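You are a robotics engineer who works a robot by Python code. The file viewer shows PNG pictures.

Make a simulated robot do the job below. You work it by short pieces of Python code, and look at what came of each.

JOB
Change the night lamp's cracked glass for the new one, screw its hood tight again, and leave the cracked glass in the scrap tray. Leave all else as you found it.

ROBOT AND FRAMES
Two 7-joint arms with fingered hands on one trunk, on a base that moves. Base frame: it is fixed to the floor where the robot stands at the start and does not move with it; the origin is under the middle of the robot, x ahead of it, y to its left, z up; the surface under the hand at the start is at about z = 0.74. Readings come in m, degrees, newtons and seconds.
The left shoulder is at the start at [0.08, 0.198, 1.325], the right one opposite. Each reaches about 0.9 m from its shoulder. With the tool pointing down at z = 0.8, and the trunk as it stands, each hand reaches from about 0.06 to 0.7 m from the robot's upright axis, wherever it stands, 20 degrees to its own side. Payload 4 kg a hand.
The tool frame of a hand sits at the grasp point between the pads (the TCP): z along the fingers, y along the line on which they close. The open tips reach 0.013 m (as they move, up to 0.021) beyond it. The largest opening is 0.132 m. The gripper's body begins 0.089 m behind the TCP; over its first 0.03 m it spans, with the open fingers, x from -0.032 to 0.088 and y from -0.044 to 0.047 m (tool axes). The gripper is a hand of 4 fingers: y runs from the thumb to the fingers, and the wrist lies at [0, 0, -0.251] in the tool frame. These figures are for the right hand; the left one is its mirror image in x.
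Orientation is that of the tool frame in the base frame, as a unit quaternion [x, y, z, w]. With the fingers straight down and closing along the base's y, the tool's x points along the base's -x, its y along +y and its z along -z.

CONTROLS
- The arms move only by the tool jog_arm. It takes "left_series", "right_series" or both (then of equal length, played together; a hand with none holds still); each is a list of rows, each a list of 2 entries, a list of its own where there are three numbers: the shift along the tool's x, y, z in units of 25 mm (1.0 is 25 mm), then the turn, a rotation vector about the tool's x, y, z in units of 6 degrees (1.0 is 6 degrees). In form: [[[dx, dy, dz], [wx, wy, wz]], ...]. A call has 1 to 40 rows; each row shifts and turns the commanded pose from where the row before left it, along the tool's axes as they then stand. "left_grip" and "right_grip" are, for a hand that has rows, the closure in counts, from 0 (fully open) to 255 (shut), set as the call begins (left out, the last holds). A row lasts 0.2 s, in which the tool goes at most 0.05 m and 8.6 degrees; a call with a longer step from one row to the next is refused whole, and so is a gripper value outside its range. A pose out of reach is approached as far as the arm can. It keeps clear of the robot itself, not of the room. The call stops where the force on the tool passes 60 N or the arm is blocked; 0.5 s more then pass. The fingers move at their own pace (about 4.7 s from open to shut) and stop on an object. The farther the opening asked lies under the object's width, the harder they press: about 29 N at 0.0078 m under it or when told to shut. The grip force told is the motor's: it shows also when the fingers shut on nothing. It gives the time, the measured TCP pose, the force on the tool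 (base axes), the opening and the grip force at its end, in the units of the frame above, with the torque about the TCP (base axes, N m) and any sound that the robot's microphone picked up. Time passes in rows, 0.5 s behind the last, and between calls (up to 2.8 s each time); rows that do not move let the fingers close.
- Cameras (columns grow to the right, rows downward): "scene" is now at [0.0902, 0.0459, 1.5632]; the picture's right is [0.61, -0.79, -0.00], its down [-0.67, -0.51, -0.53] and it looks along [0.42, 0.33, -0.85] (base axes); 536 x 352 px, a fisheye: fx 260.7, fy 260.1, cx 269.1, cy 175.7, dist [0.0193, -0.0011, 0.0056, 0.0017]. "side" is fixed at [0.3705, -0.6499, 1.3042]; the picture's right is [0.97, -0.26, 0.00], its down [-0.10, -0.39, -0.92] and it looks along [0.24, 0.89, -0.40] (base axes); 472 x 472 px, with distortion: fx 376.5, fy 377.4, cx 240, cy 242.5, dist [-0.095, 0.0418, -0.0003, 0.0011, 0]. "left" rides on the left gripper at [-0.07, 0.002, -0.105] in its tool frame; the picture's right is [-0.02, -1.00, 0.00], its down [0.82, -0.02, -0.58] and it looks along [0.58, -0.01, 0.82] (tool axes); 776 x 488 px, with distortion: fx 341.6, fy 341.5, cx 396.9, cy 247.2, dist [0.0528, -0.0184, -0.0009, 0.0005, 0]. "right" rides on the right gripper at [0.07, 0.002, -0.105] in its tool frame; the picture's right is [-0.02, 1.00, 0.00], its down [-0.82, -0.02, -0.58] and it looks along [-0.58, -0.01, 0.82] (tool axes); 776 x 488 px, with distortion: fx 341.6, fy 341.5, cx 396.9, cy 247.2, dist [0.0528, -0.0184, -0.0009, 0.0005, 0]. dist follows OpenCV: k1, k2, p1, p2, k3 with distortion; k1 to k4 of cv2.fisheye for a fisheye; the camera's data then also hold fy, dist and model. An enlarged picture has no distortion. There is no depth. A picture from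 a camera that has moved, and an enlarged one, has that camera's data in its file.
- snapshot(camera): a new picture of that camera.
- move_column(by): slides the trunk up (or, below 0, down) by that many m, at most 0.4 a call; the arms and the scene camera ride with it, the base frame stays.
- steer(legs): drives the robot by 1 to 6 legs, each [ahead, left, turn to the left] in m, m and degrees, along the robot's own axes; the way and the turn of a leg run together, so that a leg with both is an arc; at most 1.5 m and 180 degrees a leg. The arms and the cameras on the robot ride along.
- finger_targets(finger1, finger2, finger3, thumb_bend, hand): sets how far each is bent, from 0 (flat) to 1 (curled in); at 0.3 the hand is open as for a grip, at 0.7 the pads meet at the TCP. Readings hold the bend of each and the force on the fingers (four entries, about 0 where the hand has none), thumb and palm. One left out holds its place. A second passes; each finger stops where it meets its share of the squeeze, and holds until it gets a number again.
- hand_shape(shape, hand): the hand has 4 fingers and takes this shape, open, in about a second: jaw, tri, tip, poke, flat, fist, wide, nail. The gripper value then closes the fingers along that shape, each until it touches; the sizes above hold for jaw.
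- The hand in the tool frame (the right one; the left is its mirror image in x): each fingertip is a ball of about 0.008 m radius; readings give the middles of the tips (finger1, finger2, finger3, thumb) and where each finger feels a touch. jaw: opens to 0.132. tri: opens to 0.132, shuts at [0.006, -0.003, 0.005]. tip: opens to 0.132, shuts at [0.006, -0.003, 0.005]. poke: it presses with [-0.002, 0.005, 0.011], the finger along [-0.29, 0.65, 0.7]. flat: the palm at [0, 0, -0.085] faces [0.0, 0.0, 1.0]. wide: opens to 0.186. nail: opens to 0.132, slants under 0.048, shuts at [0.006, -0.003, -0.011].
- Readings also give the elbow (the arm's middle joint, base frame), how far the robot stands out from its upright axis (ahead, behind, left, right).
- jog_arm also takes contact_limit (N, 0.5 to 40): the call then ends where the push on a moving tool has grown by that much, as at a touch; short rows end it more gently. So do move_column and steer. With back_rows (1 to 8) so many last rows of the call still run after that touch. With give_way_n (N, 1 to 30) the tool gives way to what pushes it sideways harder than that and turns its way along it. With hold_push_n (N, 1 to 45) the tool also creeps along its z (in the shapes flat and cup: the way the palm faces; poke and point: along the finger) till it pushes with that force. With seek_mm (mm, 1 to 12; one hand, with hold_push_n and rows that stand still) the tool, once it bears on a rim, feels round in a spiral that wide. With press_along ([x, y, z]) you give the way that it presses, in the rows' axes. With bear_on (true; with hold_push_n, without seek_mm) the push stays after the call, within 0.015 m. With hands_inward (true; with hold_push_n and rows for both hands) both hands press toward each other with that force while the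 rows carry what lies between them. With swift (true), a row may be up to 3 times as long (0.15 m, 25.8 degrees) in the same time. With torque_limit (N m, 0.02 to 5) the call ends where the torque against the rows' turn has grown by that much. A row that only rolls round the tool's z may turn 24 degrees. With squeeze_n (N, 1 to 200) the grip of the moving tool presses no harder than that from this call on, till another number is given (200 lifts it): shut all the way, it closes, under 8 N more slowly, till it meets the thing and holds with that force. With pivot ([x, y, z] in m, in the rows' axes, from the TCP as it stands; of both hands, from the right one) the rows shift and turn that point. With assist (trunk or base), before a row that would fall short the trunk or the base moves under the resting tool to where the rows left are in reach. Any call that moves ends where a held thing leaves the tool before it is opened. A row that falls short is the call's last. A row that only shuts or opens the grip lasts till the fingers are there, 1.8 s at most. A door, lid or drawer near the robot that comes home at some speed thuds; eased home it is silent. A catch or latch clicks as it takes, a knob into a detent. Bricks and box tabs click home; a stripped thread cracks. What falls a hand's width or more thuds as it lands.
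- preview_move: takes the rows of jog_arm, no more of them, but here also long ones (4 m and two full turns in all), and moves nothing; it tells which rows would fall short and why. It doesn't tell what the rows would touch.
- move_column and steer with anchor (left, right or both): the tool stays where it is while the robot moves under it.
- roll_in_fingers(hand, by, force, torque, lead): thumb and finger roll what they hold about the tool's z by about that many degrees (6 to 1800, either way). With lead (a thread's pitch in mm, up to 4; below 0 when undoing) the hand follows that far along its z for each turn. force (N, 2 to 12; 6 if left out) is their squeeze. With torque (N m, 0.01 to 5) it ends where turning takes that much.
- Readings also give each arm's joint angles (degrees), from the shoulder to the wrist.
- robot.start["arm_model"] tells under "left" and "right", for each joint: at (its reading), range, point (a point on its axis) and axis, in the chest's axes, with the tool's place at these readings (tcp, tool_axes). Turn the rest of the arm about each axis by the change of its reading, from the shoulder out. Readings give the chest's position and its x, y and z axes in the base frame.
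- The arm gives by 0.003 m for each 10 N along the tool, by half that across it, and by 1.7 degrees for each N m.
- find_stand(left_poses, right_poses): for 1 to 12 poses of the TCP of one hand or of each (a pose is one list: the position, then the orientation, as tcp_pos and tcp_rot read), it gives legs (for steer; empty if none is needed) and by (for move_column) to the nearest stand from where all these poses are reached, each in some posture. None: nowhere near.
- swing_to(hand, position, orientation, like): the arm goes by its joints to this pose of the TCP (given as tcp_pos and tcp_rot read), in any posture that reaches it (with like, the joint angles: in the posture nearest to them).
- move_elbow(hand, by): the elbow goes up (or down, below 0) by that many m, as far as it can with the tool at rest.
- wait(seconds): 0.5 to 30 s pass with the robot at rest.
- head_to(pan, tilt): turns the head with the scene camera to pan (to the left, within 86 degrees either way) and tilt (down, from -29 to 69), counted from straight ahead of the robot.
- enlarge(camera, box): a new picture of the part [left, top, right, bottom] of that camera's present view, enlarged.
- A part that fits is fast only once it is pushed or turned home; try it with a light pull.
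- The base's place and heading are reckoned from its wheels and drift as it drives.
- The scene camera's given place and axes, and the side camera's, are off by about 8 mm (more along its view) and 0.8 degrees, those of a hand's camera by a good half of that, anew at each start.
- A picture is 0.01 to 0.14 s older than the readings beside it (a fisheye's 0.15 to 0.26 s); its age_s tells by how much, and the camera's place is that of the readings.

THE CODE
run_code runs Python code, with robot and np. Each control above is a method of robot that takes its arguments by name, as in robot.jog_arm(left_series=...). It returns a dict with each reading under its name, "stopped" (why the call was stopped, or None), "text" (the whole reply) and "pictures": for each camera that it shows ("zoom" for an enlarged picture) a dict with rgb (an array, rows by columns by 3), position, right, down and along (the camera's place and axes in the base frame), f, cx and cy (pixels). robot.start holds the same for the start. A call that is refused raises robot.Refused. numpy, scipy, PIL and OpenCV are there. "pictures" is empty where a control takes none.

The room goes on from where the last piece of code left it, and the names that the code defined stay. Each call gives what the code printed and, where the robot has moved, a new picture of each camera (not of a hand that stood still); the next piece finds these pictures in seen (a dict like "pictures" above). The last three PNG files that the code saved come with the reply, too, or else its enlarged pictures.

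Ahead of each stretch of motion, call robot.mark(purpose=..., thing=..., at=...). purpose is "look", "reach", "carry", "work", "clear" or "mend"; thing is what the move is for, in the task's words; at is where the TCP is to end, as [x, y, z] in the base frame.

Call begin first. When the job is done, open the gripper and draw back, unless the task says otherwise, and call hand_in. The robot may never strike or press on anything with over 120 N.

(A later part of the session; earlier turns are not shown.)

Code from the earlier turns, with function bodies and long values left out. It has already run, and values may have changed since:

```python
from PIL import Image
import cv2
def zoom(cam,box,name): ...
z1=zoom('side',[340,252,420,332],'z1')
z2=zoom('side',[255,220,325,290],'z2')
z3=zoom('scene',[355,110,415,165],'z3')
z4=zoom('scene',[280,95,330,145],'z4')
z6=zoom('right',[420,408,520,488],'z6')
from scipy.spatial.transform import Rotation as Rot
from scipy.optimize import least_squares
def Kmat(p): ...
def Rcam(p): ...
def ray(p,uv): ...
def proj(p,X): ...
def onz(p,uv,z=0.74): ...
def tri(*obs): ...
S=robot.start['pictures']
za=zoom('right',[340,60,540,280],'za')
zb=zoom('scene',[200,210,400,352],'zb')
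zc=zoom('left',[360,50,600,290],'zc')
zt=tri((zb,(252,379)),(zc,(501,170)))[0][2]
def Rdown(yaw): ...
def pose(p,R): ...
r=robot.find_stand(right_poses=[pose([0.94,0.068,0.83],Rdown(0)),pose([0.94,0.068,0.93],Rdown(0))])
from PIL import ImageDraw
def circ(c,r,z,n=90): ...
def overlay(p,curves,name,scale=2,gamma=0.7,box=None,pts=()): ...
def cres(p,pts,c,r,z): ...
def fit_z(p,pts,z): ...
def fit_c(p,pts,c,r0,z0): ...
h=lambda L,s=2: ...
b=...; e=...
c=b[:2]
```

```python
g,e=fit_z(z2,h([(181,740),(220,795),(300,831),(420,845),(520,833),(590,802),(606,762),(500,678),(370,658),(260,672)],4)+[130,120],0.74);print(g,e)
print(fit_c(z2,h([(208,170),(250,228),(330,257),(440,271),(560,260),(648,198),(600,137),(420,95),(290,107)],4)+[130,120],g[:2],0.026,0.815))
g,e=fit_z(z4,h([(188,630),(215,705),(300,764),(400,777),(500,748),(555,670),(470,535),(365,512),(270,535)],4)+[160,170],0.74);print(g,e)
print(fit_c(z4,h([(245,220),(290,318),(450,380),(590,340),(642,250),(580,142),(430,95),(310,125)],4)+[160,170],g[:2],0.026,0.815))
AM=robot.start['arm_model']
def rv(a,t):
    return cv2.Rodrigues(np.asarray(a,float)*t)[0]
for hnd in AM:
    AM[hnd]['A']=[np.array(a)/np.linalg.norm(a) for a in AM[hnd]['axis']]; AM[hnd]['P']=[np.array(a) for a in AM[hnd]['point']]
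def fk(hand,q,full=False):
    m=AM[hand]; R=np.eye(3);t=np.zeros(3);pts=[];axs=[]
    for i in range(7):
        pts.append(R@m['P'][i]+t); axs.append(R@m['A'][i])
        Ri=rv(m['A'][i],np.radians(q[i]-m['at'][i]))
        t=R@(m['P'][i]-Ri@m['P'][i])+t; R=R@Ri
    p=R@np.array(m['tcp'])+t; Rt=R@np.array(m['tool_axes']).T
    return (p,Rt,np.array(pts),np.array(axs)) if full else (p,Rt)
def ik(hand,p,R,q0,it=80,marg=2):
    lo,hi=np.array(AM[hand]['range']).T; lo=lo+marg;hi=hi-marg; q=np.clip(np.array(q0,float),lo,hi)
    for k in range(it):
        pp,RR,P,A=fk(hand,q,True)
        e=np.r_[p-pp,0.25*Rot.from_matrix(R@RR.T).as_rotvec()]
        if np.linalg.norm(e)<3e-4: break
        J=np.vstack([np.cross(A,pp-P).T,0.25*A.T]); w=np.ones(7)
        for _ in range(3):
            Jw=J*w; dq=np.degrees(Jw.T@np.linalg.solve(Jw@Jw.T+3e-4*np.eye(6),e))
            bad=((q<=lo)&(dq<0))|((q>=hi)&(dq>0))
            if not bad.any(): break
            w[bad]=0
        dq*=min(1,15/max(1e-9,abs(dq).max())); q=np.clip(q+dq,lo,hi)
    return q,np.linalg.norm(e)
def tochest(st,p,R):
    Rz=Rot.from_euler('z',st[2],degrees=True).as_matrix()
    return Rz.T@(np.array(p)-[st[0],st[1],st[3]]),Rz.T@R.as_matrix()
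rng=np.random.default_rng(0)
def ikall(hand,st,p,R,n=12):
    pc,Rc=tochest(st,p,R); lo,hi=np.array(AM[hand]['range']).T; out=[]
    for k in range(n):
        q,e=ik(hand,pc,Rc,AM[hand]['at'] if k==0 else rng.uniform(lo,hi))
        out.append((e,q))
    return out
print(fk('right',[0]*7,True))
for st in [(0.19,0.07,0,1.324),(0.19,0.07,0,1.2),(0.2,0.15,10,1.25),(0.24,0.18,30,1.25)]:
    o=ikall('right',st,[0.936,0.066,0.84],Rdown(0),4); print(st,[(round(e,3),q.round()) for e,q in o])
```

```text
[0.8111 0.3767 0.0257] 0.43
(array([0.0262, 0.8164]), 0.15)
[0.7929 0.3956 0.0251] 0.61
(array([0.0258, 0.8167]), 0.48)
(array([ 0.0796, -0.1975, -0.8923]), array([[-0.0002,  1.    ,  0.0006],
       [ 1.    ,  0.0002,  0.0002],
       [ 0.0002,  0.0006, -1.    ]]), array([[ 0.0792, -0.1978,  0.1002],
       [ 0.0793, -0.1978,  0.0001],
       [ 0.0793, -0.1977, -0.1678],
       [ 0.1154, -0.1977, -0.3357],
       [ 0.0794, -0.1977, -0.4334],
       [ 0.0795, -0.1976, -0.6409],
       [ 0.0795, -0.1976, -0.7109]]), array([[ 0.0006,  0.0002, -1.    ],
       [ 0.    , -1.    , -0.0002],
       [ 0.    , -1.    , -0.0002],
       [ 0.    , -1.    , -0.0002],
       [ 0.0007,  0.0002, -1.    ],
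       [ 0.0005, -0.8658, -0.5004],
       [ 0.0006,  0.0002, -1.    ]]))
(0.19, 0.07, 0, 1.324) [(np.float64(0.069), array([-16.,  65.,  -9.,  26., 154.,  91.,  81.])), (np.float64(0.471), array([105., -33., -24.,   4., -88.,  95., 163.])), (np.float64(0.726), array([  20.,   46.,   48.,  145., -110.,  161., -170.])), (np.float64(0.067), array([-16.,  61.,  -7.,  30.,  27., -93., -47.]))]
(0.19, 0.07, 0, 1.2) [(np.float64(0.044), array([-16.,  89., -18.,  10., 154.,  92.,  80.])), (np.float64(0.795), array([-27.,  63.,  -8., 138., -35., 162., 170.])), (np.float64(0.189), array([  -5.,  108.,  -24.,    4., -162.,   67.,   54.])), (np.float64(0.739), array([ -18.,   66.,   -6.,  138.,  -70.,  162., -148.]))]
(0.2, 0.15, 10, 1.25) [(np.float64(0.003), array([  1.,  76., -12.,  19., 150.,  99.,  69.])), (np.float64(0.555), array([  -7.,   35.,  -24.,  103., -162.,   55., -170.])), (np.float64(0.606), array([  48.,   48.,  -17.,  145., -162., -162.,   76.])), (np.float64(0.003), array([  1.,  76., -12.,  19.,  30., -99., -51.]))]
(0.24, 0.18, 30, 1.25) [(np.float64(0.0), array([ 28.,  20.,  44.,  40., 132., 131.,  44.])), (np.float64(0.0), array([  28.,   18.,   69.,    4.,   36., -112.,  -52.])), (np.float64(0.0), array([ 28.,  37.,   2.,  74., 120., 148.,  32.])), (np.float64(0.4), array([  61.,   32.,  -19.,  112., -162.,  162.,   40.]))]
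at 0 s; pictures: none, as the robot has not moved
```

```python
zh=zoom('side',[35,170,215,350],'zh')
zi=zoom('scene',[305,215,405,310],'zi')
zj=zoom('scene',[230,140,330,240],'zj')
st0=robot.start
def T(st,hand): return np.array(st[hand+'_tcp_pos']),Rot.from_quat(st[hand+'_tcp_rot'])
p,R=T(st0,'right')
grid=[p+R.apply([[x,0,z] for x in np.arange(-0.06,0.101,0.02) for z in np.arange(-0.26,0.021,0.02)])]
overlay(zh,grid,'o1',scale=2)
grid=[p+R.apply([[0.018,y,z] for y in np.arange(-0.08,0.081,0.02) for z in np.arange(-0.12,0.021,0.02)])]
overlay(zi,grid,'o2',scale=2)
overlay(zj,[],'o3',scale=2)
for uv in [(47,411),(127,349)]: print('leg',onz(S['side'],uv,0))
for uv in [(268,330),(274,480),(473,332),(545,470)]:
    o,d=ray(zc,uv); print('col',o+d*(-0.09-o[0])/d[0])
```

```text
zh (472, 472, 3) {'position': array([ 0.3705, -0.6499,  1.3042]), 'right': array([ 0.9663, -0.2576,  0.    ]), 'down': array([-0.1028, -0.3855, -0.917 ]), 'along': array([ 0.2362,  0.886 , -0.399 ]), 'f': 949.2, 'cx': 534.9, 'cy': 189.9, 'age_s': 0.039}
zi (536, 536, 3) {'position': array([0.0902, 0.0459, 1.5632]), 'right': array([ 0.609 , -0.7932, -0.0002]), 'down': array([-0.6705, -0.5147, -0.5343]), 'along': array([ 0.4237,  0.3255, -0.8453]), 'f': 1091.0, 'cx': -152.3, 'cy': -156.5, 'age_s': 0.22}
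zj (536, 536, 3) {'position': array([0.0902, 0.0459, 1.5632]), 'right': array([ 0.609 , -0.7932, -0.0002]), 'down': array([-0.6705, -0.5147, -0.5343]), 'along': array([ 0.4237,  0.3255, -0.8453]), 'f': 1349.4, 'cx': 207.9, 'cy': 189.2, 'age_s': 0.22}
leg [-0.1469  0.6851  0.    ]
leg [0.1966 1.0325 0.    ]
col [-0.09    0.1366  0.2327]
col [-0.09    0.1477  0.5436]
col [-0.09   -0.1518  0.2264]
col [-0.09   -0.142   0.5202]
at 0 s; pictures: o1.png, o2.png, o3.png
```

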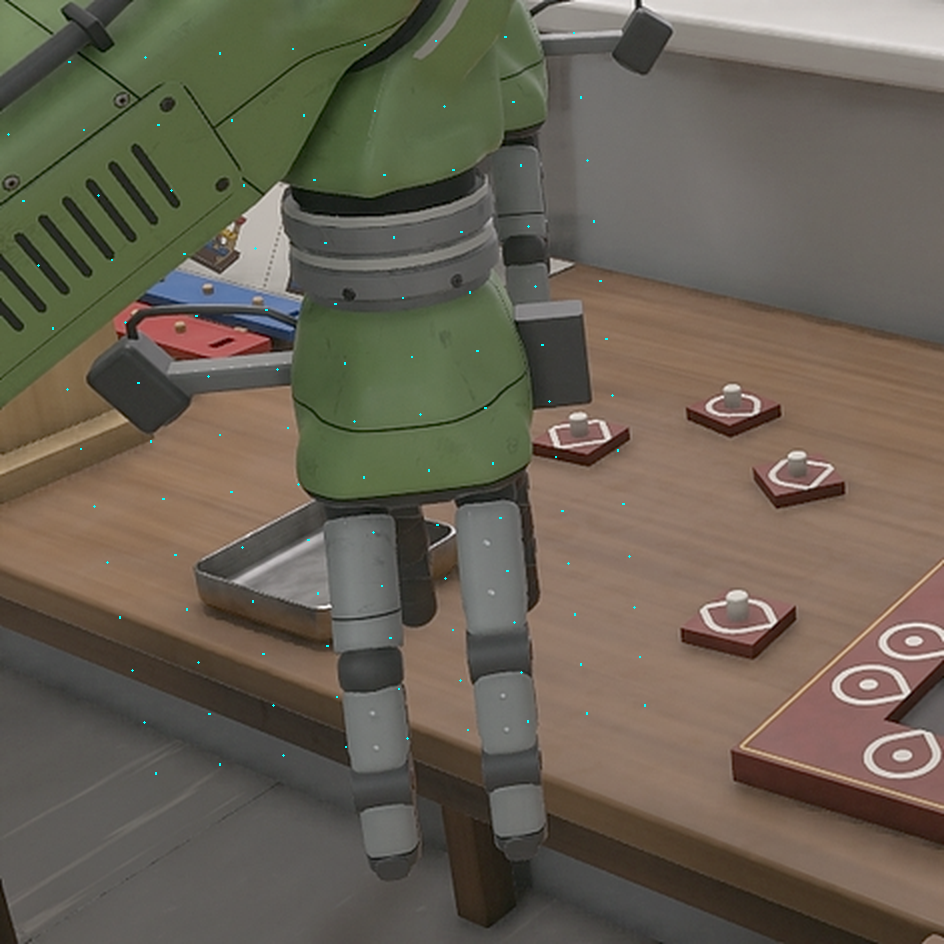

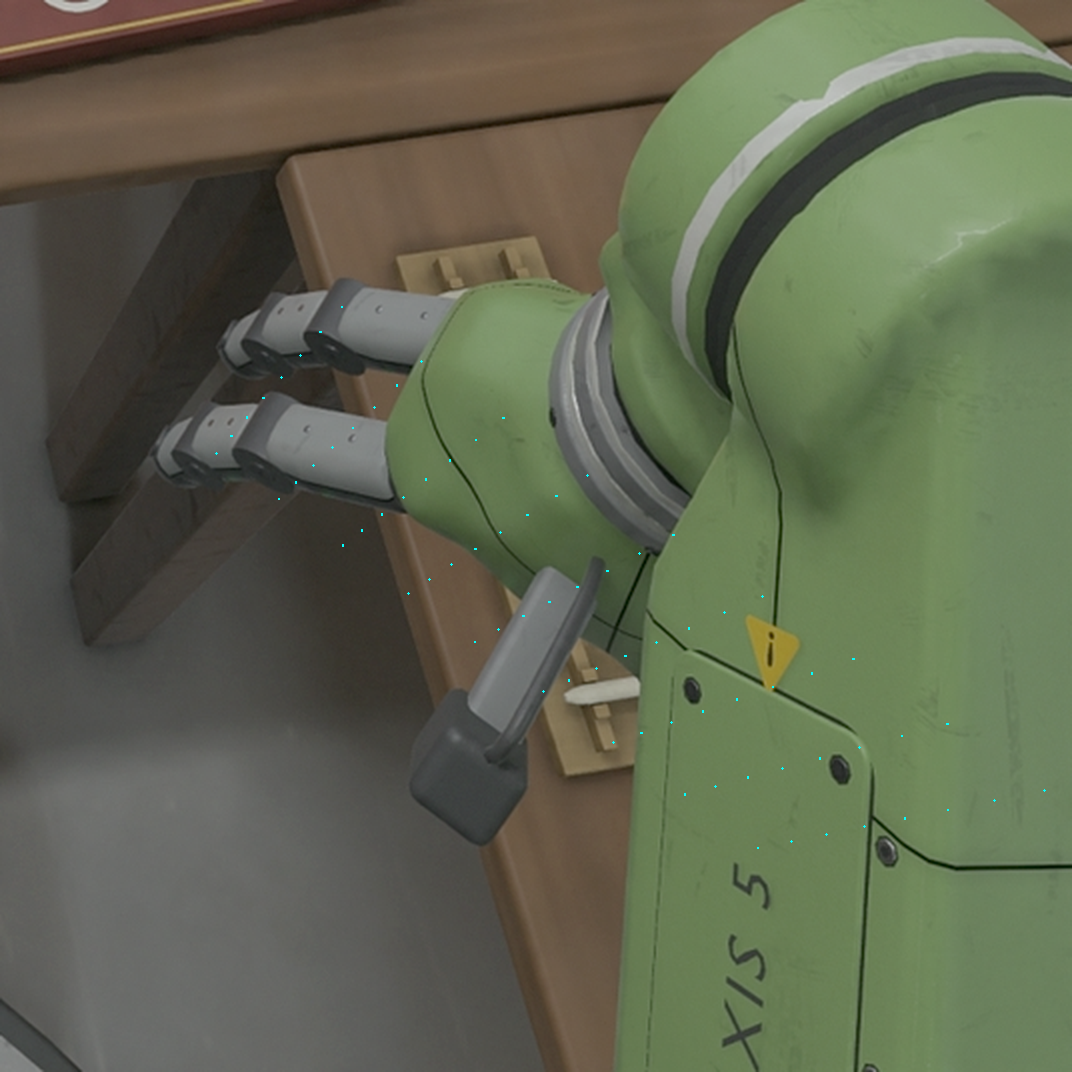

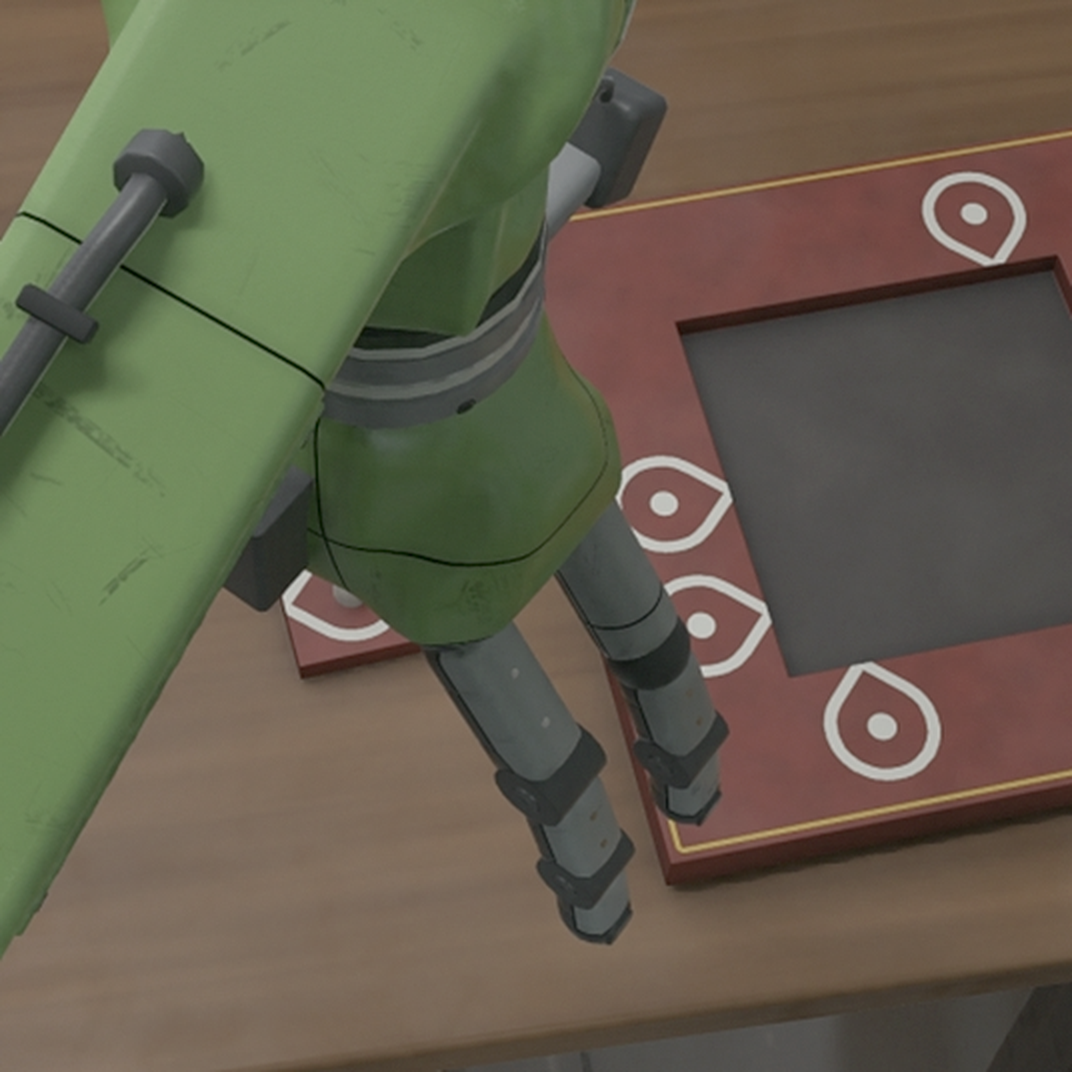

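```python
def Rside(yaw,tilt): return Rot.from_euler('z',yaw,degrees=True)*Rot.from_euler('y',-(90-tilt),degrees=True)*Rot.from_quat([0,1,0,0])
LAMP=np.array([0.936,0.066]); NEW=np.array([0.812,0.392]); TRAY=np.array([0.205,0.43])
def best(hand,st,p,R,n=8):
    o=sorted(ikall(hand,st,p,R,n),key=lambda t:t[0]); ok=[q.round().astype(int).tolist() for e,q in o if e<1e-3]
    return ok[:3] if ok else round(o[0][0],3)
for st in [(0.245,0.21,12,1.2),(0.24,0.2,8,1.22)]:
    print(st)
    print(' R hood',best('right',st,[*LAMP,0.845],Rdown(0)))
    print(' R up',best('right',st,[*LAMP,0.93],Rdown(0)))
    print(' L drum',best('left',st,[*LAMP,0.787],Rside(-25,10)))
    print(' L glass up',best('left',st,[*LAMP,0.94],Rside(-25,25)))
    print(' L new',best('left',st,[*NEW,0.828],Rside(-10,25)))
for zc_ in [1.2,1.3,1.4]:
  for yaw in [0,45,90,135,180,-135,-90,-45]:
    for tilt in [25,45]:
        print(zc_,yaw,tilt,best('left',(0.245,0.21,12,zc_),[*TRAY,0.84],Rside(yaw,tilt),10))
```

```text
(0.245, 0.21, 12, 1.2)
 R hood [[9, 41, 20, 49, 124, 143, 37], [9, 35, 46, 22, 45, -127, -41], [9, 36, 55, 4, 39, -117, -47]]
 R up [[9, 40, 51, 20, 56, -143, -31], [9, 40, 44, 29, 118, 150, 31], [9, 41, 40, 35, 66, -155, -20]]
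 L drum [[-42, 27, 33, 5, 13, 19, 69], [-42, 26, 33, 7, 14, 18, 68]]
 L glass up [[-42, 14, 58, 30, 4, -43, 109], [-42, 14, 58, 30, 4, -43, 109], [-42, 32, 8, 75, 10, -58, 111]]
 L new [[-10, -52, 93, 45, 35, -28, 65], [-10, -11, 13, 108, 30, -53, 88], [-10, -13, 15, 106, 30, -53, 88]]
(0.24, 0.2, 8, 1.22)
 R hood [[3, 44, 25, 33, 45, -127, -40], [3, 47, 13, 44, 48, -132, -37], [3, 43, 28, 30, 136, 125, 51]]
 R up [[3, 46, 46, 13, 132, 131, 47], [3, 70, -24, 71, 109, 161, 23], [3, 46, 36, 27, 126, 140, 41]]
 L drum [[-37, 35, -11, 52, 41, 7, 46], [-37, 35, -12, 52, 41, 7, 46], [-37, 33, -8, 50, 41, 7, 46]]
 L glass up [[-37, 15, 38, 54, 161, 50, -97], [-37, 21, 25, 66, 161, 54, -99], [-37, 22, 22, 68, 9, -54, 110]]
 L new [[-3, -10, 7, 110, 33, -51, 82], [-3, -14, 13, 106, 33, -50, 82], [-3, -50, 85, 50, -153, 29, -135]]
1.2 0 25 0.18
1.2 0 45 0.122
1.2 45 25 0.203
1.2 45 45 0.114
1.2 90 25 0.154
1.2 90 45 0.097
1.2 135 25 0.13
1.2 135 45 0.125
1.2 180 25 0.145
1.2 180 45 0.077
1.2 -135 25 0.119
1.2 -135 45 0.131
1.2 -90 25 0.139
1.2 -90 45 0.104
1.2 -45 25 0.121
1.2 -45 45 0.171
1.3 0 25 0.05
1.3 0 45 0.134
1.3 45 25 0.049
1.3 45 45 0.126
1.3 90 25 0.042
1.3 90 45 0.087
1.3 135 25 0.025
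1.3 135 45 0.04
1.3 180 25 0.064
1.3 180 45 0.089
1.3 -135 25 0.049
1.3 -135 45 0.041
1.3 -90 25 0.046
1.3 -90 45 0.047
1.3 -45 25 0.056
1.3 -45 45 0.098
1.4 0 25 [[-14, -58, -24, 89, -17, 68, 71], [-14, -58, -24, 89, -159, -68, -71]]
1.4 0 45 0.029
1.4 45 25 [[20, -58, -24, 93, -149, -64, -76], [20, -58, -24, 93, -3, 64, 70], [20, -60, -21, 92, -3, 63, 70]]
1.4 45 45 0.024
1.4 90 25 [[59, -57, -24, 101, 10, 54, 67]]
1.4 90 45 0.008
1.4 135 25 [[-73, -57, 83, 23, 75, -148, -17], [-73, -55, 73, 36, 125, 160, 33], [-73, -56, 76, 32, 129, 156, 37]]
1.4 135 45 [[-79, -58, 41, 91, 131, 155, 48], [-79, -61, 46, 86, 79, -151, -5], [-79, -52, 30, 98, 125, 162, 42]]
1.4 180 25 [[-8, -60, 75, 36, 65, -158, -24], [-8, -61, 79, 31, 111, 153, 22]]
1.4 180 45 [[-6, -64, 44, 90, 111, 153, 19]]
1.4 -135 25 [[52, -51, 73, 33, 52, -160, -36], [52, -53, 84, 18, 103, 146, 16], [52, -51, 72, 34, 52, -161, -36]]
1.4 -135 45 [[58, -51, 34, 94, 52, -162, -46], [58, -57, 46, 85, 96, 153, -1], [58, -52, 37, 92, 90, 160, -8]]
1.4 -90 25 [[96, -38, 73, 20, 54, -162, -34], [96, -38, 73, 20, 54, -161, -34], [-84, -57, -24, 98, -37, 58, 81]]
1.4 -90 45 [[100, -52, 57, 70, 94, 158, -3], [100, -51, 55, 72, 54, -161, -43]]
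1.4 -45 25 0.067
1.4 -45 45 0.027
at 0 s; pictures: none, as the robot has not moved
```

```python
from scipy.spatial.transform import Slerp
def rows_from(poses):
    rows=[]
    for (p0,R0),(p1,R1) in zip(poses[:-1],poses[1:]):
        d=R0.inv().apply(np.array(p1)-p0)/0.025; w=np.degrees((R0.inv()*R1).as_rotvec())/6
        rows.append([[float(x) for x in d],[float(x) for x in w]])
    return rows
def seg(a,b,step=0.04,ang=8,n=None):
    p0,R0=a;p1,R1=b;p0=np.array(p0,float);p1=np.array(p1,float); w=(R0.inv()*R1).as_rotvec()
    if n is None: n=max(1,int(np.ceil(np.linalg.norm(p1-p0)/step)),int(np.ceil(np.degrees(np.linalg.norm(w))/ang)))
    return [(p0+(p1-p0)*i/n,R0*Rot.from_rotvec(w*i/n)) for i in range(1,n+1)]
def path(ways,**k):
    P=[(np.array(ways[0][0],float),ways[0][1])]
    for w in ways[1:]: P+=seg(P[-1],w,**k)
    return P
def emu(st,p,R):
    pc,Rc=tochest(st,p,R); return pc+[0,0,1.3244],Rot.from_matrix(Rc)
def prev(hand,ways,**k):
    try:
        r=robot.preview_move(**{hand+'_series':rows_from(path(ways,**k))}); return r['text']
    except robot.Refused as e: return 'refused '+str(e)
stA=(0.245,0.21,12,1.2); stB=(0.245,0.21,12,1.42)
print(prev('left',[T(st0,'left'),emu(stA,[*LAMP,0.787],Rside(-25,10))],step=0.06,ang=12))
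print(prev('right',[T(st0,'right'),emu(stA,[*LAMP,0.95],Rdown(-100)),emu(stA,[*LAMP,0.845],Rdown(-100))],step=0.06,ang=12))
for yaw,tilt in [(-10,15),(-10,25),(-25,20),(-60,25),(-90,25),(-90,45),(-110,45),(-135,45),(-135,30),(-160,45)]:
    print(yaw,tilt,prev('left',[T(st0,'left'),emu(stB,[0.6,0.35,0.95],Rside(-25,tilt)),emu(stB,[*TRAY,0.86],Rside(yaw,tilt)),emu(stB,[*TRAY,0.825],Rside(yaw,tilt))],step=0.05,ang=10))
```

```text
left hand would fall short: row 6, 7, 8, 9, 10 (row 6: the arm would meet the other arm; short by 0.016 m and 2.0 degrees; the last pose is in reach with the trunk moved by -0.4 m; with assist the robot looks for a place from which the rows are in reach)
left fingertips at the last pose, as now bent (base frame): [[0.696, -0.231, 0.927], [0.691, -0.227, 0.892], [0.602, -0.345, 0.892], [0.607, -0.349, 0.927]]
every row is in reach
right fingertips at the last pose, as now bent (base frame): [[0.721, -0.294, 0.965], [0.708, -0.327, 0.965], [0.57, -0.272, 0.965], [0.584, -0.239, 0.965]]
-10 15 left hand would fall short: row 4, 7, 8, 9, 10, 11, 12, 13, 14, 15, 16, 17, 18, 19 (row 4: the arm would meet the robot's body; short by 0.005 m and 2.0 degrees; another posture of the arm reaches the last pose; with assist the robot looks for a place from which the rows are in reach)
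left fingertips at the last pose, as now bent (base frame): [[0.042, 0.289, 0.747], [0.033, 0.292, 0.712], [-0.022, 0.155, 0.712], [-0.013, 0.151, 0.746]]
-10 25 left hand would fall short: row 9, 10, 11, 12, 13, 14, 15, 16, 17, 18 (row 9: the arm would meet the robot's body; short by 0.038 m and 1.0 degrees; another posture of the arm reaches the last pose; with assist the robot looks for a place from which the rows are in reach)
left fingertips at the last pose, as now bent (base frame): [[0.045, 0.288, 0.745], [0.03, 0.294, 0.712], [-0.025, 0.157, 0.712], [-0.011, 0.151, 0.744]]
-25 20 left hand would fall short: row 8, 9, 10, 11, 12, 13, 14, 15, 16, 17, 18 (row 8: the arm would meet the robot's body; short by 0.024 m and 9.0 degrees; another posture of the arm reaches the last pose; with assist the robot looks for a place from which the rows are in reach)
left fingertips at the last pose, as now bent (base frame): [[0.059, 0.276, 0.746], [0.049, 0.284, 0.712], [-0.04, 0.166, 0.712], [-0.031, 0.158, 0.745]]
-60 25 left hand would fall short: row 9, 10, 11, 12, 13, 14, 15, 16, 17, 18 (row 9: the arm would meet the robot's body; short by 0.044 m and 4.0 degrees; another posture of the arm reaches the last pose; with assist the robot looks for a place from which the rows are in reach)
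left fingertips at the last pose, as now bent (base frame): [[0.08, 0.235, 0.745], [0.075, 0.25, 0.712], [-0.066, 0.204, 0.712], [-0.061, 0.189, 0.745]]
-90 25 left hand would fall short: row 9, 10, 11, 12, 13, 14, 15, 16, 17, 18 (row 9: the arm would meet the robot's body; short by 0.045 m and 7.0 degrees; another posture of the arm reaches the last pose; with assist the robot looks for a place from which the rows are in reach)
left fingertips at the last pose, as now bent (base frame): [[0.076, 0.197, 0.744], [0.079, 0.212, 0.712], [-0.066, 0.243, 0.712], [-0.069, 0.228, 0.745]]
-90 45 left hand would fall short: row 8, 9, 10, 11, 12, 13, 14, 15, 16 (row 8: the arm would meet the robot's body; short by 0.047 m and 7.0 degrees; another posture of the arm reaches the last pose; with assist the robot looks for a place from which the rows are in reach)
left fingertips at the last pose, as now bent (base frame): [[0.075, 0.193, 0.739], [0.08, 0.218, 0.714], [-0.065, 0.249, 0.714], [-0.07, 0.224, 0.74]]
-110 45 left hand would fall short: row 7, 8, 9, 10, 11, 12, 13, 14, 15, 16 (row 7: the arm would meet the robot's body; short by 0.008 m and 1.0 degrees; another posture of the arm reaches the last pose; with assist the robot looks for a place from which the rows are in reach)
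left fingertips at the last pose, as now bent (base frame): [[0.059, 0.171, 0.739], [0.073, 0.193, 0.714], [-0.052, 0.271, 0.714], [-0.066, 0.25, 0.74]]
-135 45 left hand would fall short: row 8, 9, 10, 11, 12, 13, 14, 15, 16, 17, 18, 19 (row 8: the arm would meet the robot's body; short by 0.037 m and 10.0 degrees; another posture of the arm reaches the last pose; with assist the robot looks for a place from which the rows are in reach)
left fingertips at the last pose, as now bent (base frame): [[0.032, 0.153, 0.739], [0.053, 0.167, 0.714], [-0.027, 0.291, 0.714], [-0.049, 0.277, 0.74]]
-135 30 left hand would fall short: row 8, 9, 10, 11, 12, 13, 14, 15, 16, 17, 18, 19, 20 (row 8: the arm would meet the robot's body; short by 0.027 m and 8.0 degrees; another posture of the arm reaches the last pose; with assist the robot looks for a place from which the rows are in reach)
left fingertips at the last pose, as now bent (base frame): [[0.034, 0.154, 0.743], [0.05, 0.164, 0.712], [-0.031, 0.288, 0.713], [-0.046, 0.278, 0.744]]
-160 45 left hand would fall short: row 8, 9, 10, 11, 12, 13, 14, 15, 16, 17, 18, 19, 20, 21 (row 8: the arm would meet the robot's body; short by 0.029 m and 10.0 degrees; no clear posture reaches the last pose from here; it does with the base 0.0 m ahead and 0.1 to the left; it does with the tool turned by [10.0, 1.0, -11.0] degrees about the base axes; with assist the robot looks for a place from which the rows are in reach)
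left fingertips at the last pose, as now bent (base frame): [[0.0, 0.149, 0.739], [0.025, 0.152, 0.714], [0.004, 0.299, 0.714], [-0.021, 0.295, 0.74]]
at 0 s; pictures: scene, side
```

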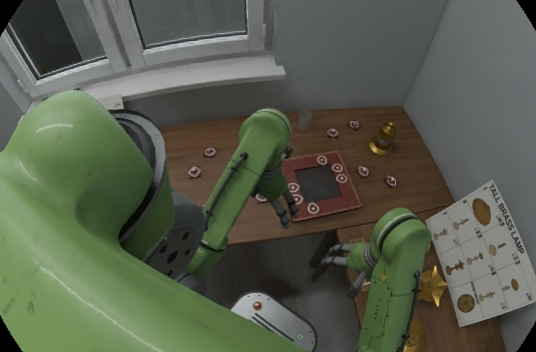

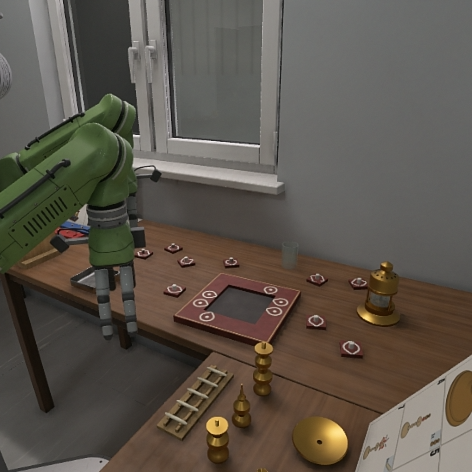

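```python
def show(r,hands=('left','right')):
    global last
    last=r
    print('t',r.get('t'),'stopped:',r['stopped'],'| base',r.get('robot x, y, heading'),'chest',r.get('chest position'))
    for k in r:
        if k not in st0 : print('  ',k,':',r[k])
    for hd in hands:
        p,R=T(r,hd)
        print(hd,p,'z',R.apply([0,0,1]).round(3),'y',R.apply([0,1,0]).round(3),'F',r[hd+'_contact_force'],'M',r[hd+'_moment'],'w',r[hd+'_width'],'gf',r[hd+'_finger_force'])
        print('   ff',r[hd+'_finger forces'],'q',r[hd+'_joint angles'],'elbow',r[hd+'_elbow'])
robot.mark(purpose='reach',thing='night lamp',at=[0.556,0.205,0.951])
r=robot.steer(legs=[[0.254,0.186,10]]); show(r)
robot.mark(purpose='look',thing='night lamp',at=r['right_tcp_pos'])
r=robot.head_to(pan=-18,tilt=48); show(r)
```

```text
t 2.6 stopped: None | base [0.2292, 0.2055, 9.7] chest [0.2327, 0.21, 1.3259]
left [0.515  0.474  0.9828] z [-0.002 -0.    -1.   ] y [-0.165  0.986  0.   ] F [0.0, 0.3, 0.5] M [-0.02, 0.02, 0.0] w 0.1318 gf 0.0
   ff [0.0, 0.0, 0.0, 0.1, 0.0, 0.0] q [3.9, -66.4, 94.4, 89.3, 71.3, -160.8, 157.4] elbow [0.2346, 0.4025, 1.1241]
right [0.548  0.2006 0.9511] z [-0.     0.002 -1.   ] y [-0.165  0.986  0.002] F [0.1, -0.1, -0.5] M [-0.02, 0.0, 0.02] w 0.1319 gf 0.1
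   ff [0.0, 0.0, 0.1, 0.1, 0.0, 0.0] q [-30.5, -52.6, 82.4, 87.6, 108.7, 160.9, 49.2] elbow [0.3291, 0.0142, 1.0955]
t 4.3 stopped: None | base [0.2292, 0.2054, 9.7] chest [0.2303, 0.2088, 1.3259]
left [0.5135 0.4726 0.9828] z [ 0.  0. -1.] y [-0.165  0.986  0.   ] F [0.7, 0.6, 0.0] M [0.0, -0.02, 0.01] w 0.1318 gf 0.1
   ff [0.0, 0.0, 0.0, 0.0, 0.0, 0.0] q [3.9, -66.4, 94.4, 89.3, 71.3, -160.8, 157.4] elbow [0.2346, 0.4025, 1.1241]
right [0.5473 0.1997 0.952 ] z [ 0.002  0.002 -1.   ] y [-0.165  0.986  0.002] F [-0.4, -0.1, -1.0] M [0.01, 0.03, 0.02] w 0.1319 gf 0.1
   ff [0.0, 0.0, 0.1, 0.0, 0.0, 0.0] q [-30.5, -52.7, 82.4, 87.6, 108.7, 160.8, 49.2] elbow [0.3291, 0.0142, 1.0955]
at 4 s; pictures: scene, right, left, side
```

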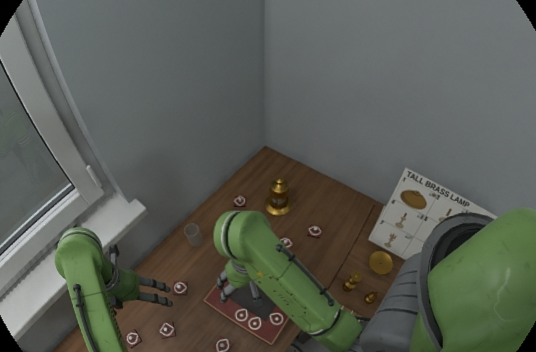

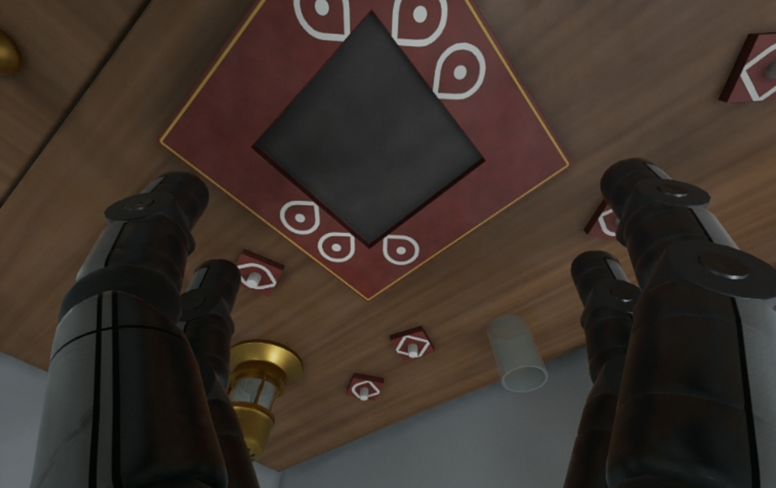

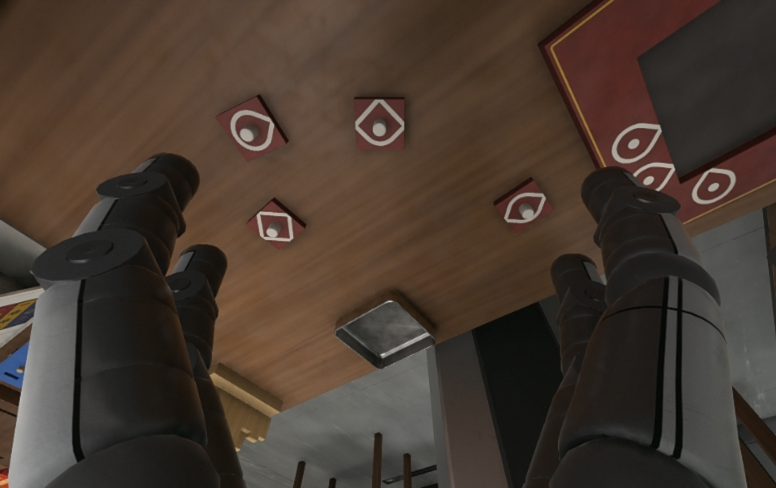

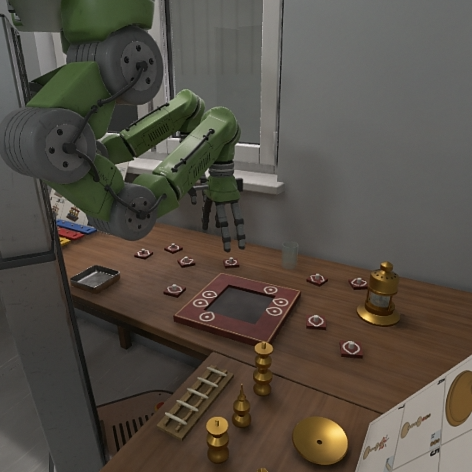

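```python
P1=dict(seen); r1=last
y1=zoom('right',[200,320,320,470],'y1')
y2=zoom('scene',[255,172,303,220],'y2')
y3=zoom('left',[320,275,450,380],'y3')
y4=zoom('right',[470,300,570,405],'y4')
y5=zoom('side',[60,245,130,310],'y5')
overlay(y1,[],'o1',scale=2,box=[180,0,600,487]);overlay(y2,[],'o2',scale=2);overlay(y3,[],'o3',scale=1)
```

```text
y1 (487, 776, 3) {'position': array([0.4789, 0.1927, 1.0573]), 'right': array([-0.1407,  0.99  ,  0.0001]), 'down': array([0.8079, 0.1148, 0.578 ]), 'along': array([ 0.5723,  0.0814, -0.816 ]), 'f': 1132.2, 'cx': 834.3, 'cy': -238.0, 'age_s': 0.034}
y2 (536, 536, 3) {'position': array([0.3452, 0.2007, 1.5767]), 'right': array([-0.1479, -0.989 ,  0.0003]), 'down': array([-0.7358,  0.1098, -0.6682]), 'along': array([ 0.6608, -0.099 , -0.744 ]), 'f': 1999.5, 'cx': 190.3, 'cy': 109.0, 'age_s': 0.252}
y3 (487, 776, 3) {'position': array([0.5832, 0.4864, 1.0866]), 'right': array([ 0.1904, -0.9817,  0.0006]), 'down': array([-0.8012, -0.155 ,  0.5779]), 'along': array([-0.5673, -0.1105, -0.816 ]), 'f': 1597.6, 'cx': 443.3, 'cy': -129.9, 'age_s': 0.034}
y4 (487, 776, 3) {'position': array([0.4789, 0.1927, 1.0573]), 'right': array([-0.1407,  0.99  ,  0.0001]), 'down': array([0.8079, 0.1148, 0.578 ]), 'along': array([ 0.5723,  0.0814, -0.816 ]), 'f': 1602.5, 'cx': -181.9, 'cy': -245.1, 'age_s': 0.034}
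y5 (472, 472, 3) {'position': array([ 0.3705, -0.6499,  1.3042]), 'right': array([ 0.9663, -0.2576,  0.    ]), 'down': array([-0.1028, -0.3855, -0.917 ]), 'along': array([ 0.2362,  0.886 , -0.399 ]), 'f': 2417.7, 'cx': 1184.9, 'cy': 6.3, 'age_s': 0.037}
at 4 s; pictures: o1.png, o2.png, o3.png
```

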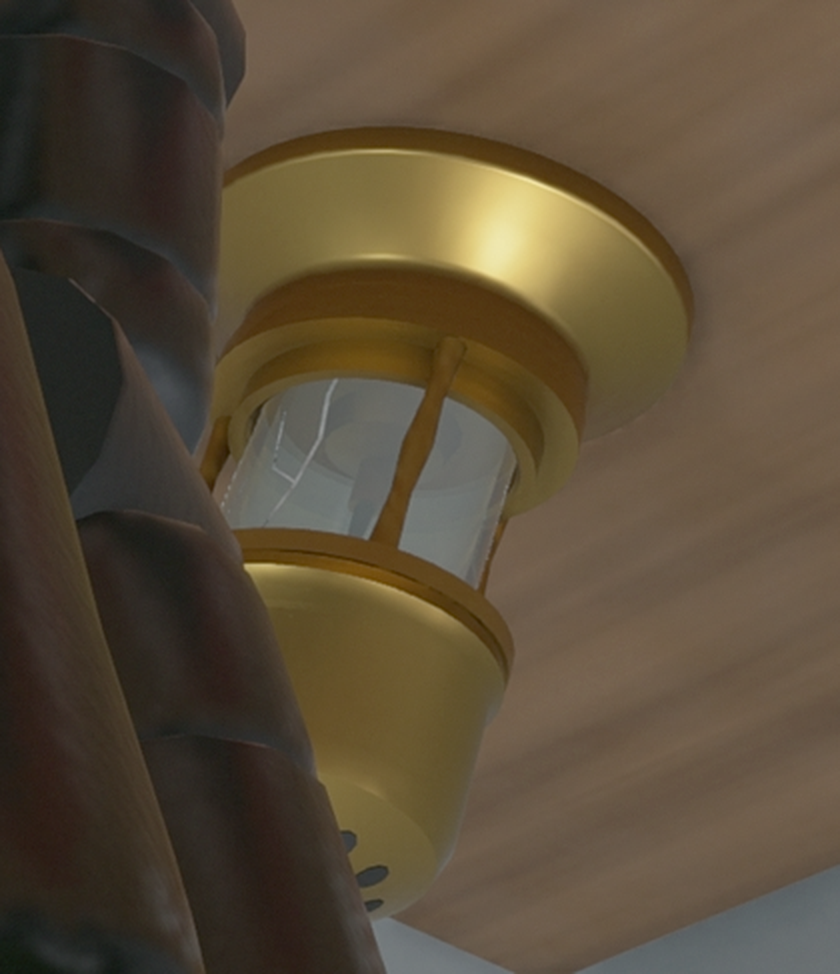

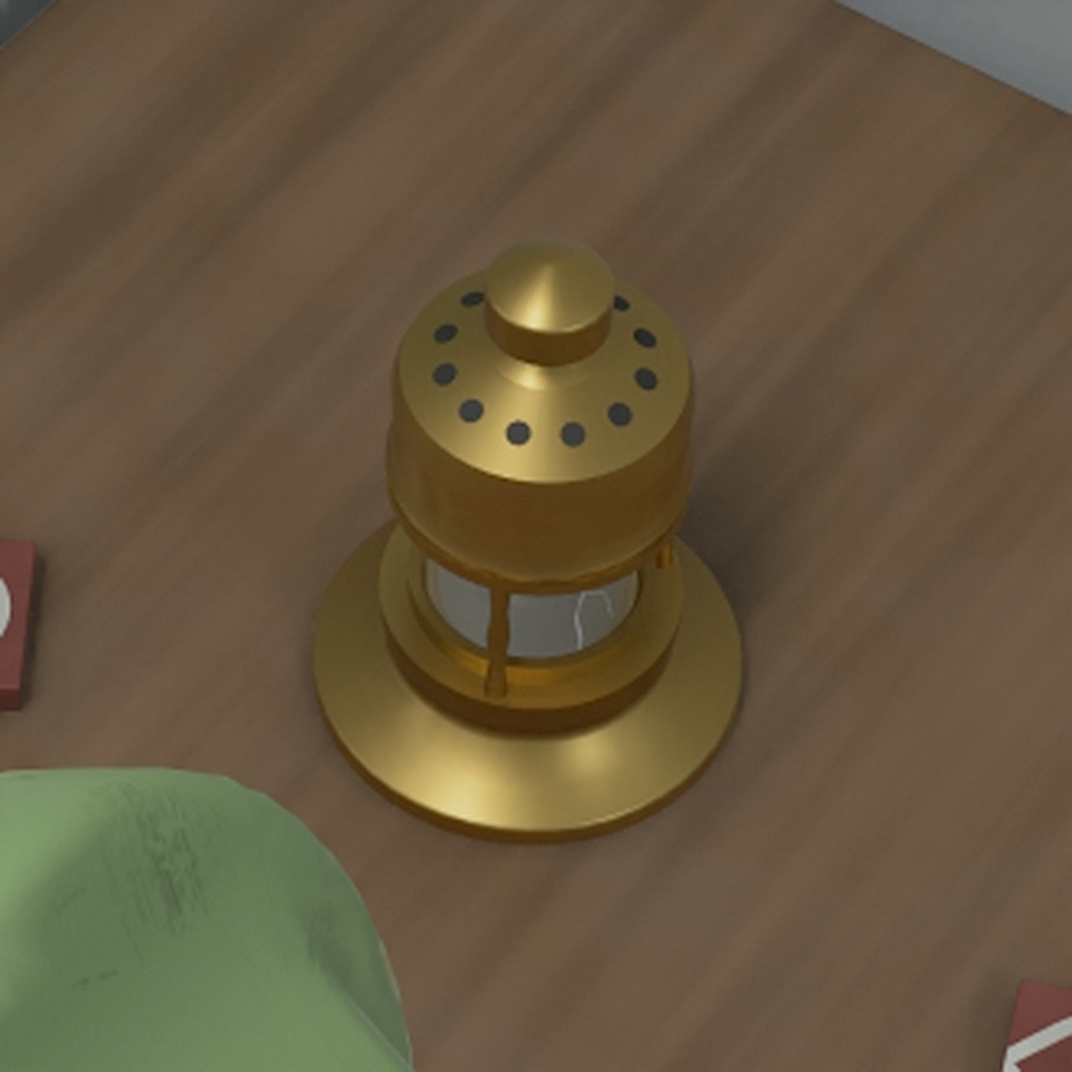

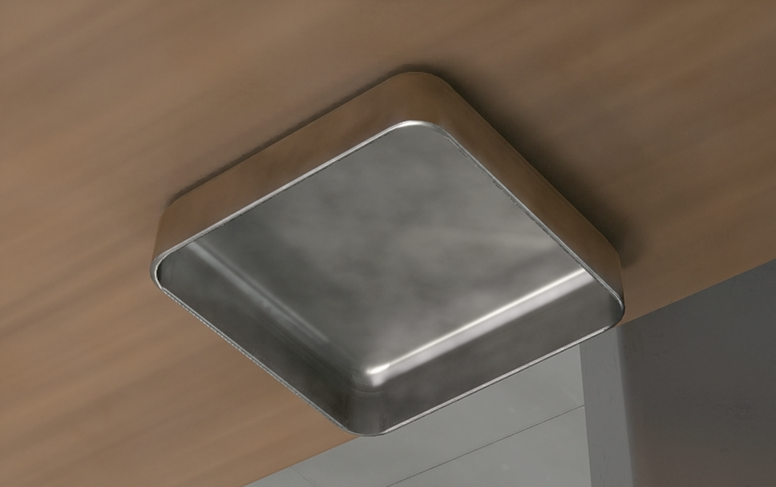

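```python
b,e=fit_z(y1,h([(230,185),(300,157),(390,149),(480,165),(560,193),(640,245),(685,310),(680,365),(640,412),(600,435)])+[180,0],0.745);print('right',b,e)
print('ring',fit_c(y1,h([(240,531),(310,530),(400,550),(470,586),(510,632)])+[180,0],b[:2],0.037,0.818))
print('drumtop',fit_c(y1,h([(225,358),(290,323),(370,318),(470,338),(550,390),(579,450),(560,495)])+[180,0],b[:2],0.037,0.774))
X=onz(y1,h([(451,345)])[0]+[180,0],0.774)[:2]-b[:2];print('post',np.linalg.norm(X),np.degrees(np.arctan2(X[1],X[0])))
b2,e=fit_z(y2,h([(314,650),(340,735),(420,805),(530,832),(640,810),(715,745),(741,660),(720,585),(345,565)]),0.745);print('scene',b2,e)
for q in h([(496,691),(665,560)]):
    X=onz(y2,q,0.774)[:2]-b2[:2];print('post',np.linalg.norm(X),np.degrees(np.arctan2(X[1],X[0])))
print('shoulder',fit_c(y2,h([(398,365),(430,438),(540,483),(650,452),(693,375),(660,303),(440,293)]),b2[:2],0.035,0.857))
C=np.array([onz(y3,q,0.76) for q in [(415,121),(624,310),(368,436),(151,272)]]);print(C,C.mean(0))
print('new',onz(P1['right'],(524,378),0.816),onz(P1['right'],(508,328),0.74))
for q in [(247,134),(379,128),(273,232),(527,211)]: print('tile',onz(P1['left'],q,0.758))
for q in [(253,282),(413,352),(364,395),(369,299),(569,163),(160,141)]: print('tile/frame',onz(P1['right'],q,0.756))
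print('frame corner both',onz(P1['left'],(543,46),0.752),onz(P1['right'],(569,163),0.752),tri((P1['left'],(547,47)),(P1['right'],(567,163))))
LAMP=b[:2].copy()
```

```text
right [0.9396 0.0603 0.0554] 0.81
ring (array([0.0386, 0.8195]), 0.71)
drumtop (array([0.0392, 0.7743]), 0.93)
post 0.03504860495771222 155.32903892869913
scene [0.9317 0.0749 0.0543] 0.34
post 0.03397641721085804 155.4228331717568
post 0.03447915431648113 -86.36455129318448
shoulder (array([0.0342, 0.8577]), 1.66)
[[0.2696 0.4335 0.76  ]
 [0.2021 0.355  0.76  ]
 [0.1237 0.4227 0.76  ]
 [0.1919 0.5011 0.76  ]] [0.1968 0.4281 0.76  ]
new [0.8127 0.39   0.816 ] [0.8132 0.3923 0.74  ]
tile [0.4563 0.6058 0.758 ]
tile [0.4864 0.4846 0.758 ]
tile [0.3488 0.5841 0.758 ]
tile [0.429  0.3121 0.758 ]
tile/frame [0.7624 0.0652 0.756 ]
tile/frame [0.8618 0.2695 0.756 ]
tile/frame [0.9737 0.2118 0.756 ]
tile/frame [0.771  0.2002 0.756 ]
tile/frame [0.5755 0.3643 0.756 ]
tile/frame [0.6073 0.0029 0.756 ]
frame corner both [0.5754 0.3607 0.752 ] [0.5768 0.3666 0.752 ] (array([0.575 , 0.3603, 0.7597]), [0.0005, 0.0005])
at 4 s; pictures: none, as the robot has not moved
```

```python
LAMP=np.array([0.938,0.062])
cnt=lambda w:int(round(255*(1-w/0.132)))
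robot.mark(purpose='reach',thing='night lamp',at=[0.547,0.2,0.832])
r=robot.move_column(by=-0.12); show(r)
def ease(a,b,n,lift=0,pw=None):
    p0,R0=a;p1,R1=b;p0=np.array(p0,float);p1=np.array(p1,float); w=(R0.inv()*R1).as_rotvec()
    v=np.minimum(np.minimum(np.arange(1,n+1),np.arange(n,0,-1)),3.); s=np.r_[0,np.cumsum(v)/v.sum()]
    return [(p0+(p1-p0)*t+[0,0,lift*4*t*(1-t)],R0*Rot.from_rotvec(w*t)) for t in s]
RL=Rside(-25,10)
gL=np.array([*LAMP,0.787])-RL.apply([0,0,0.006])
preL=(gL-RL.apply([0,0,0.085])+[0,0,0.012],RL)
preR=(np.array([*LAMP,0.93]),Rdown(-118))
PL=ease(T(last,'left'),preL,21,lift=0.02); PR=ease(T(last,'right'),preR,21,lift=0.035)
r=robot.preview_move(left_series=rows_from(PL),right_series=rows_from(PR)); print(r['text'])
```

```text
t 6.5 stopped: None | base [0.2292, 0.2054, 9.7] chest [0.2296, 0.2083, 1.208]
left [0.5148 0.4739 0.8626] z [ 0.  0. -1.] y [-0.163  0.987  0.   ] F [-0.7, 0.2, -0.4] M [-0.01, 0.01, -0.01] w 0.1318 gf 0.1
   ff [0.1, 0.1, 0.0, 0.1, 0.0, 0.0] q [3.9, -65.0, 92.5, 90.0, 71.9, -161.5, 158.0] elbow [0.2361, 0.4095, 1.0056]
right [0.5474 0.1998 0.8312] z [ 0.002  0.002 -1.   ] y [-0.165  0.986  0.002] F [0.9, 0.3, 0.6] M [0.06, 0.0, 0.01] w 0.1319 gf 0.0
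   ff [0.0, 0.1, 0.1, 0.0, 0.1, 0.1] q [-30.5, -51.4, 80.1, 88.8, 108.0, 161.6, 48.5] elbow [0.3259, 0.0167, 0.9753]
right hand would fall short: row 5, 6, 7 (row 5: joint 3, 6 at its end (1 is at the shoulder); short by 0.013 m and 3.0 degrees; another posture of the arm reaches the last pose; with assist the robot looks for a place from which the rows are in reach)
left fingertips at the last pose, as now bent (base frame): [[0.895, 0.164, 0.831], [0.889, 0.167, 0.796], [0.827, 0.032, 0.796], [0.833, 0.03, 0.831]]
right fingertips at the last pose, as now bent (base frame): [[1.012, 0.044, 0.924], [0.995, 0.012, 0.924], [0.864, 0.082, 0.925], [0.881, 0.113, 0.925]]
at 6 s; pictures: scene, right, left, side
```

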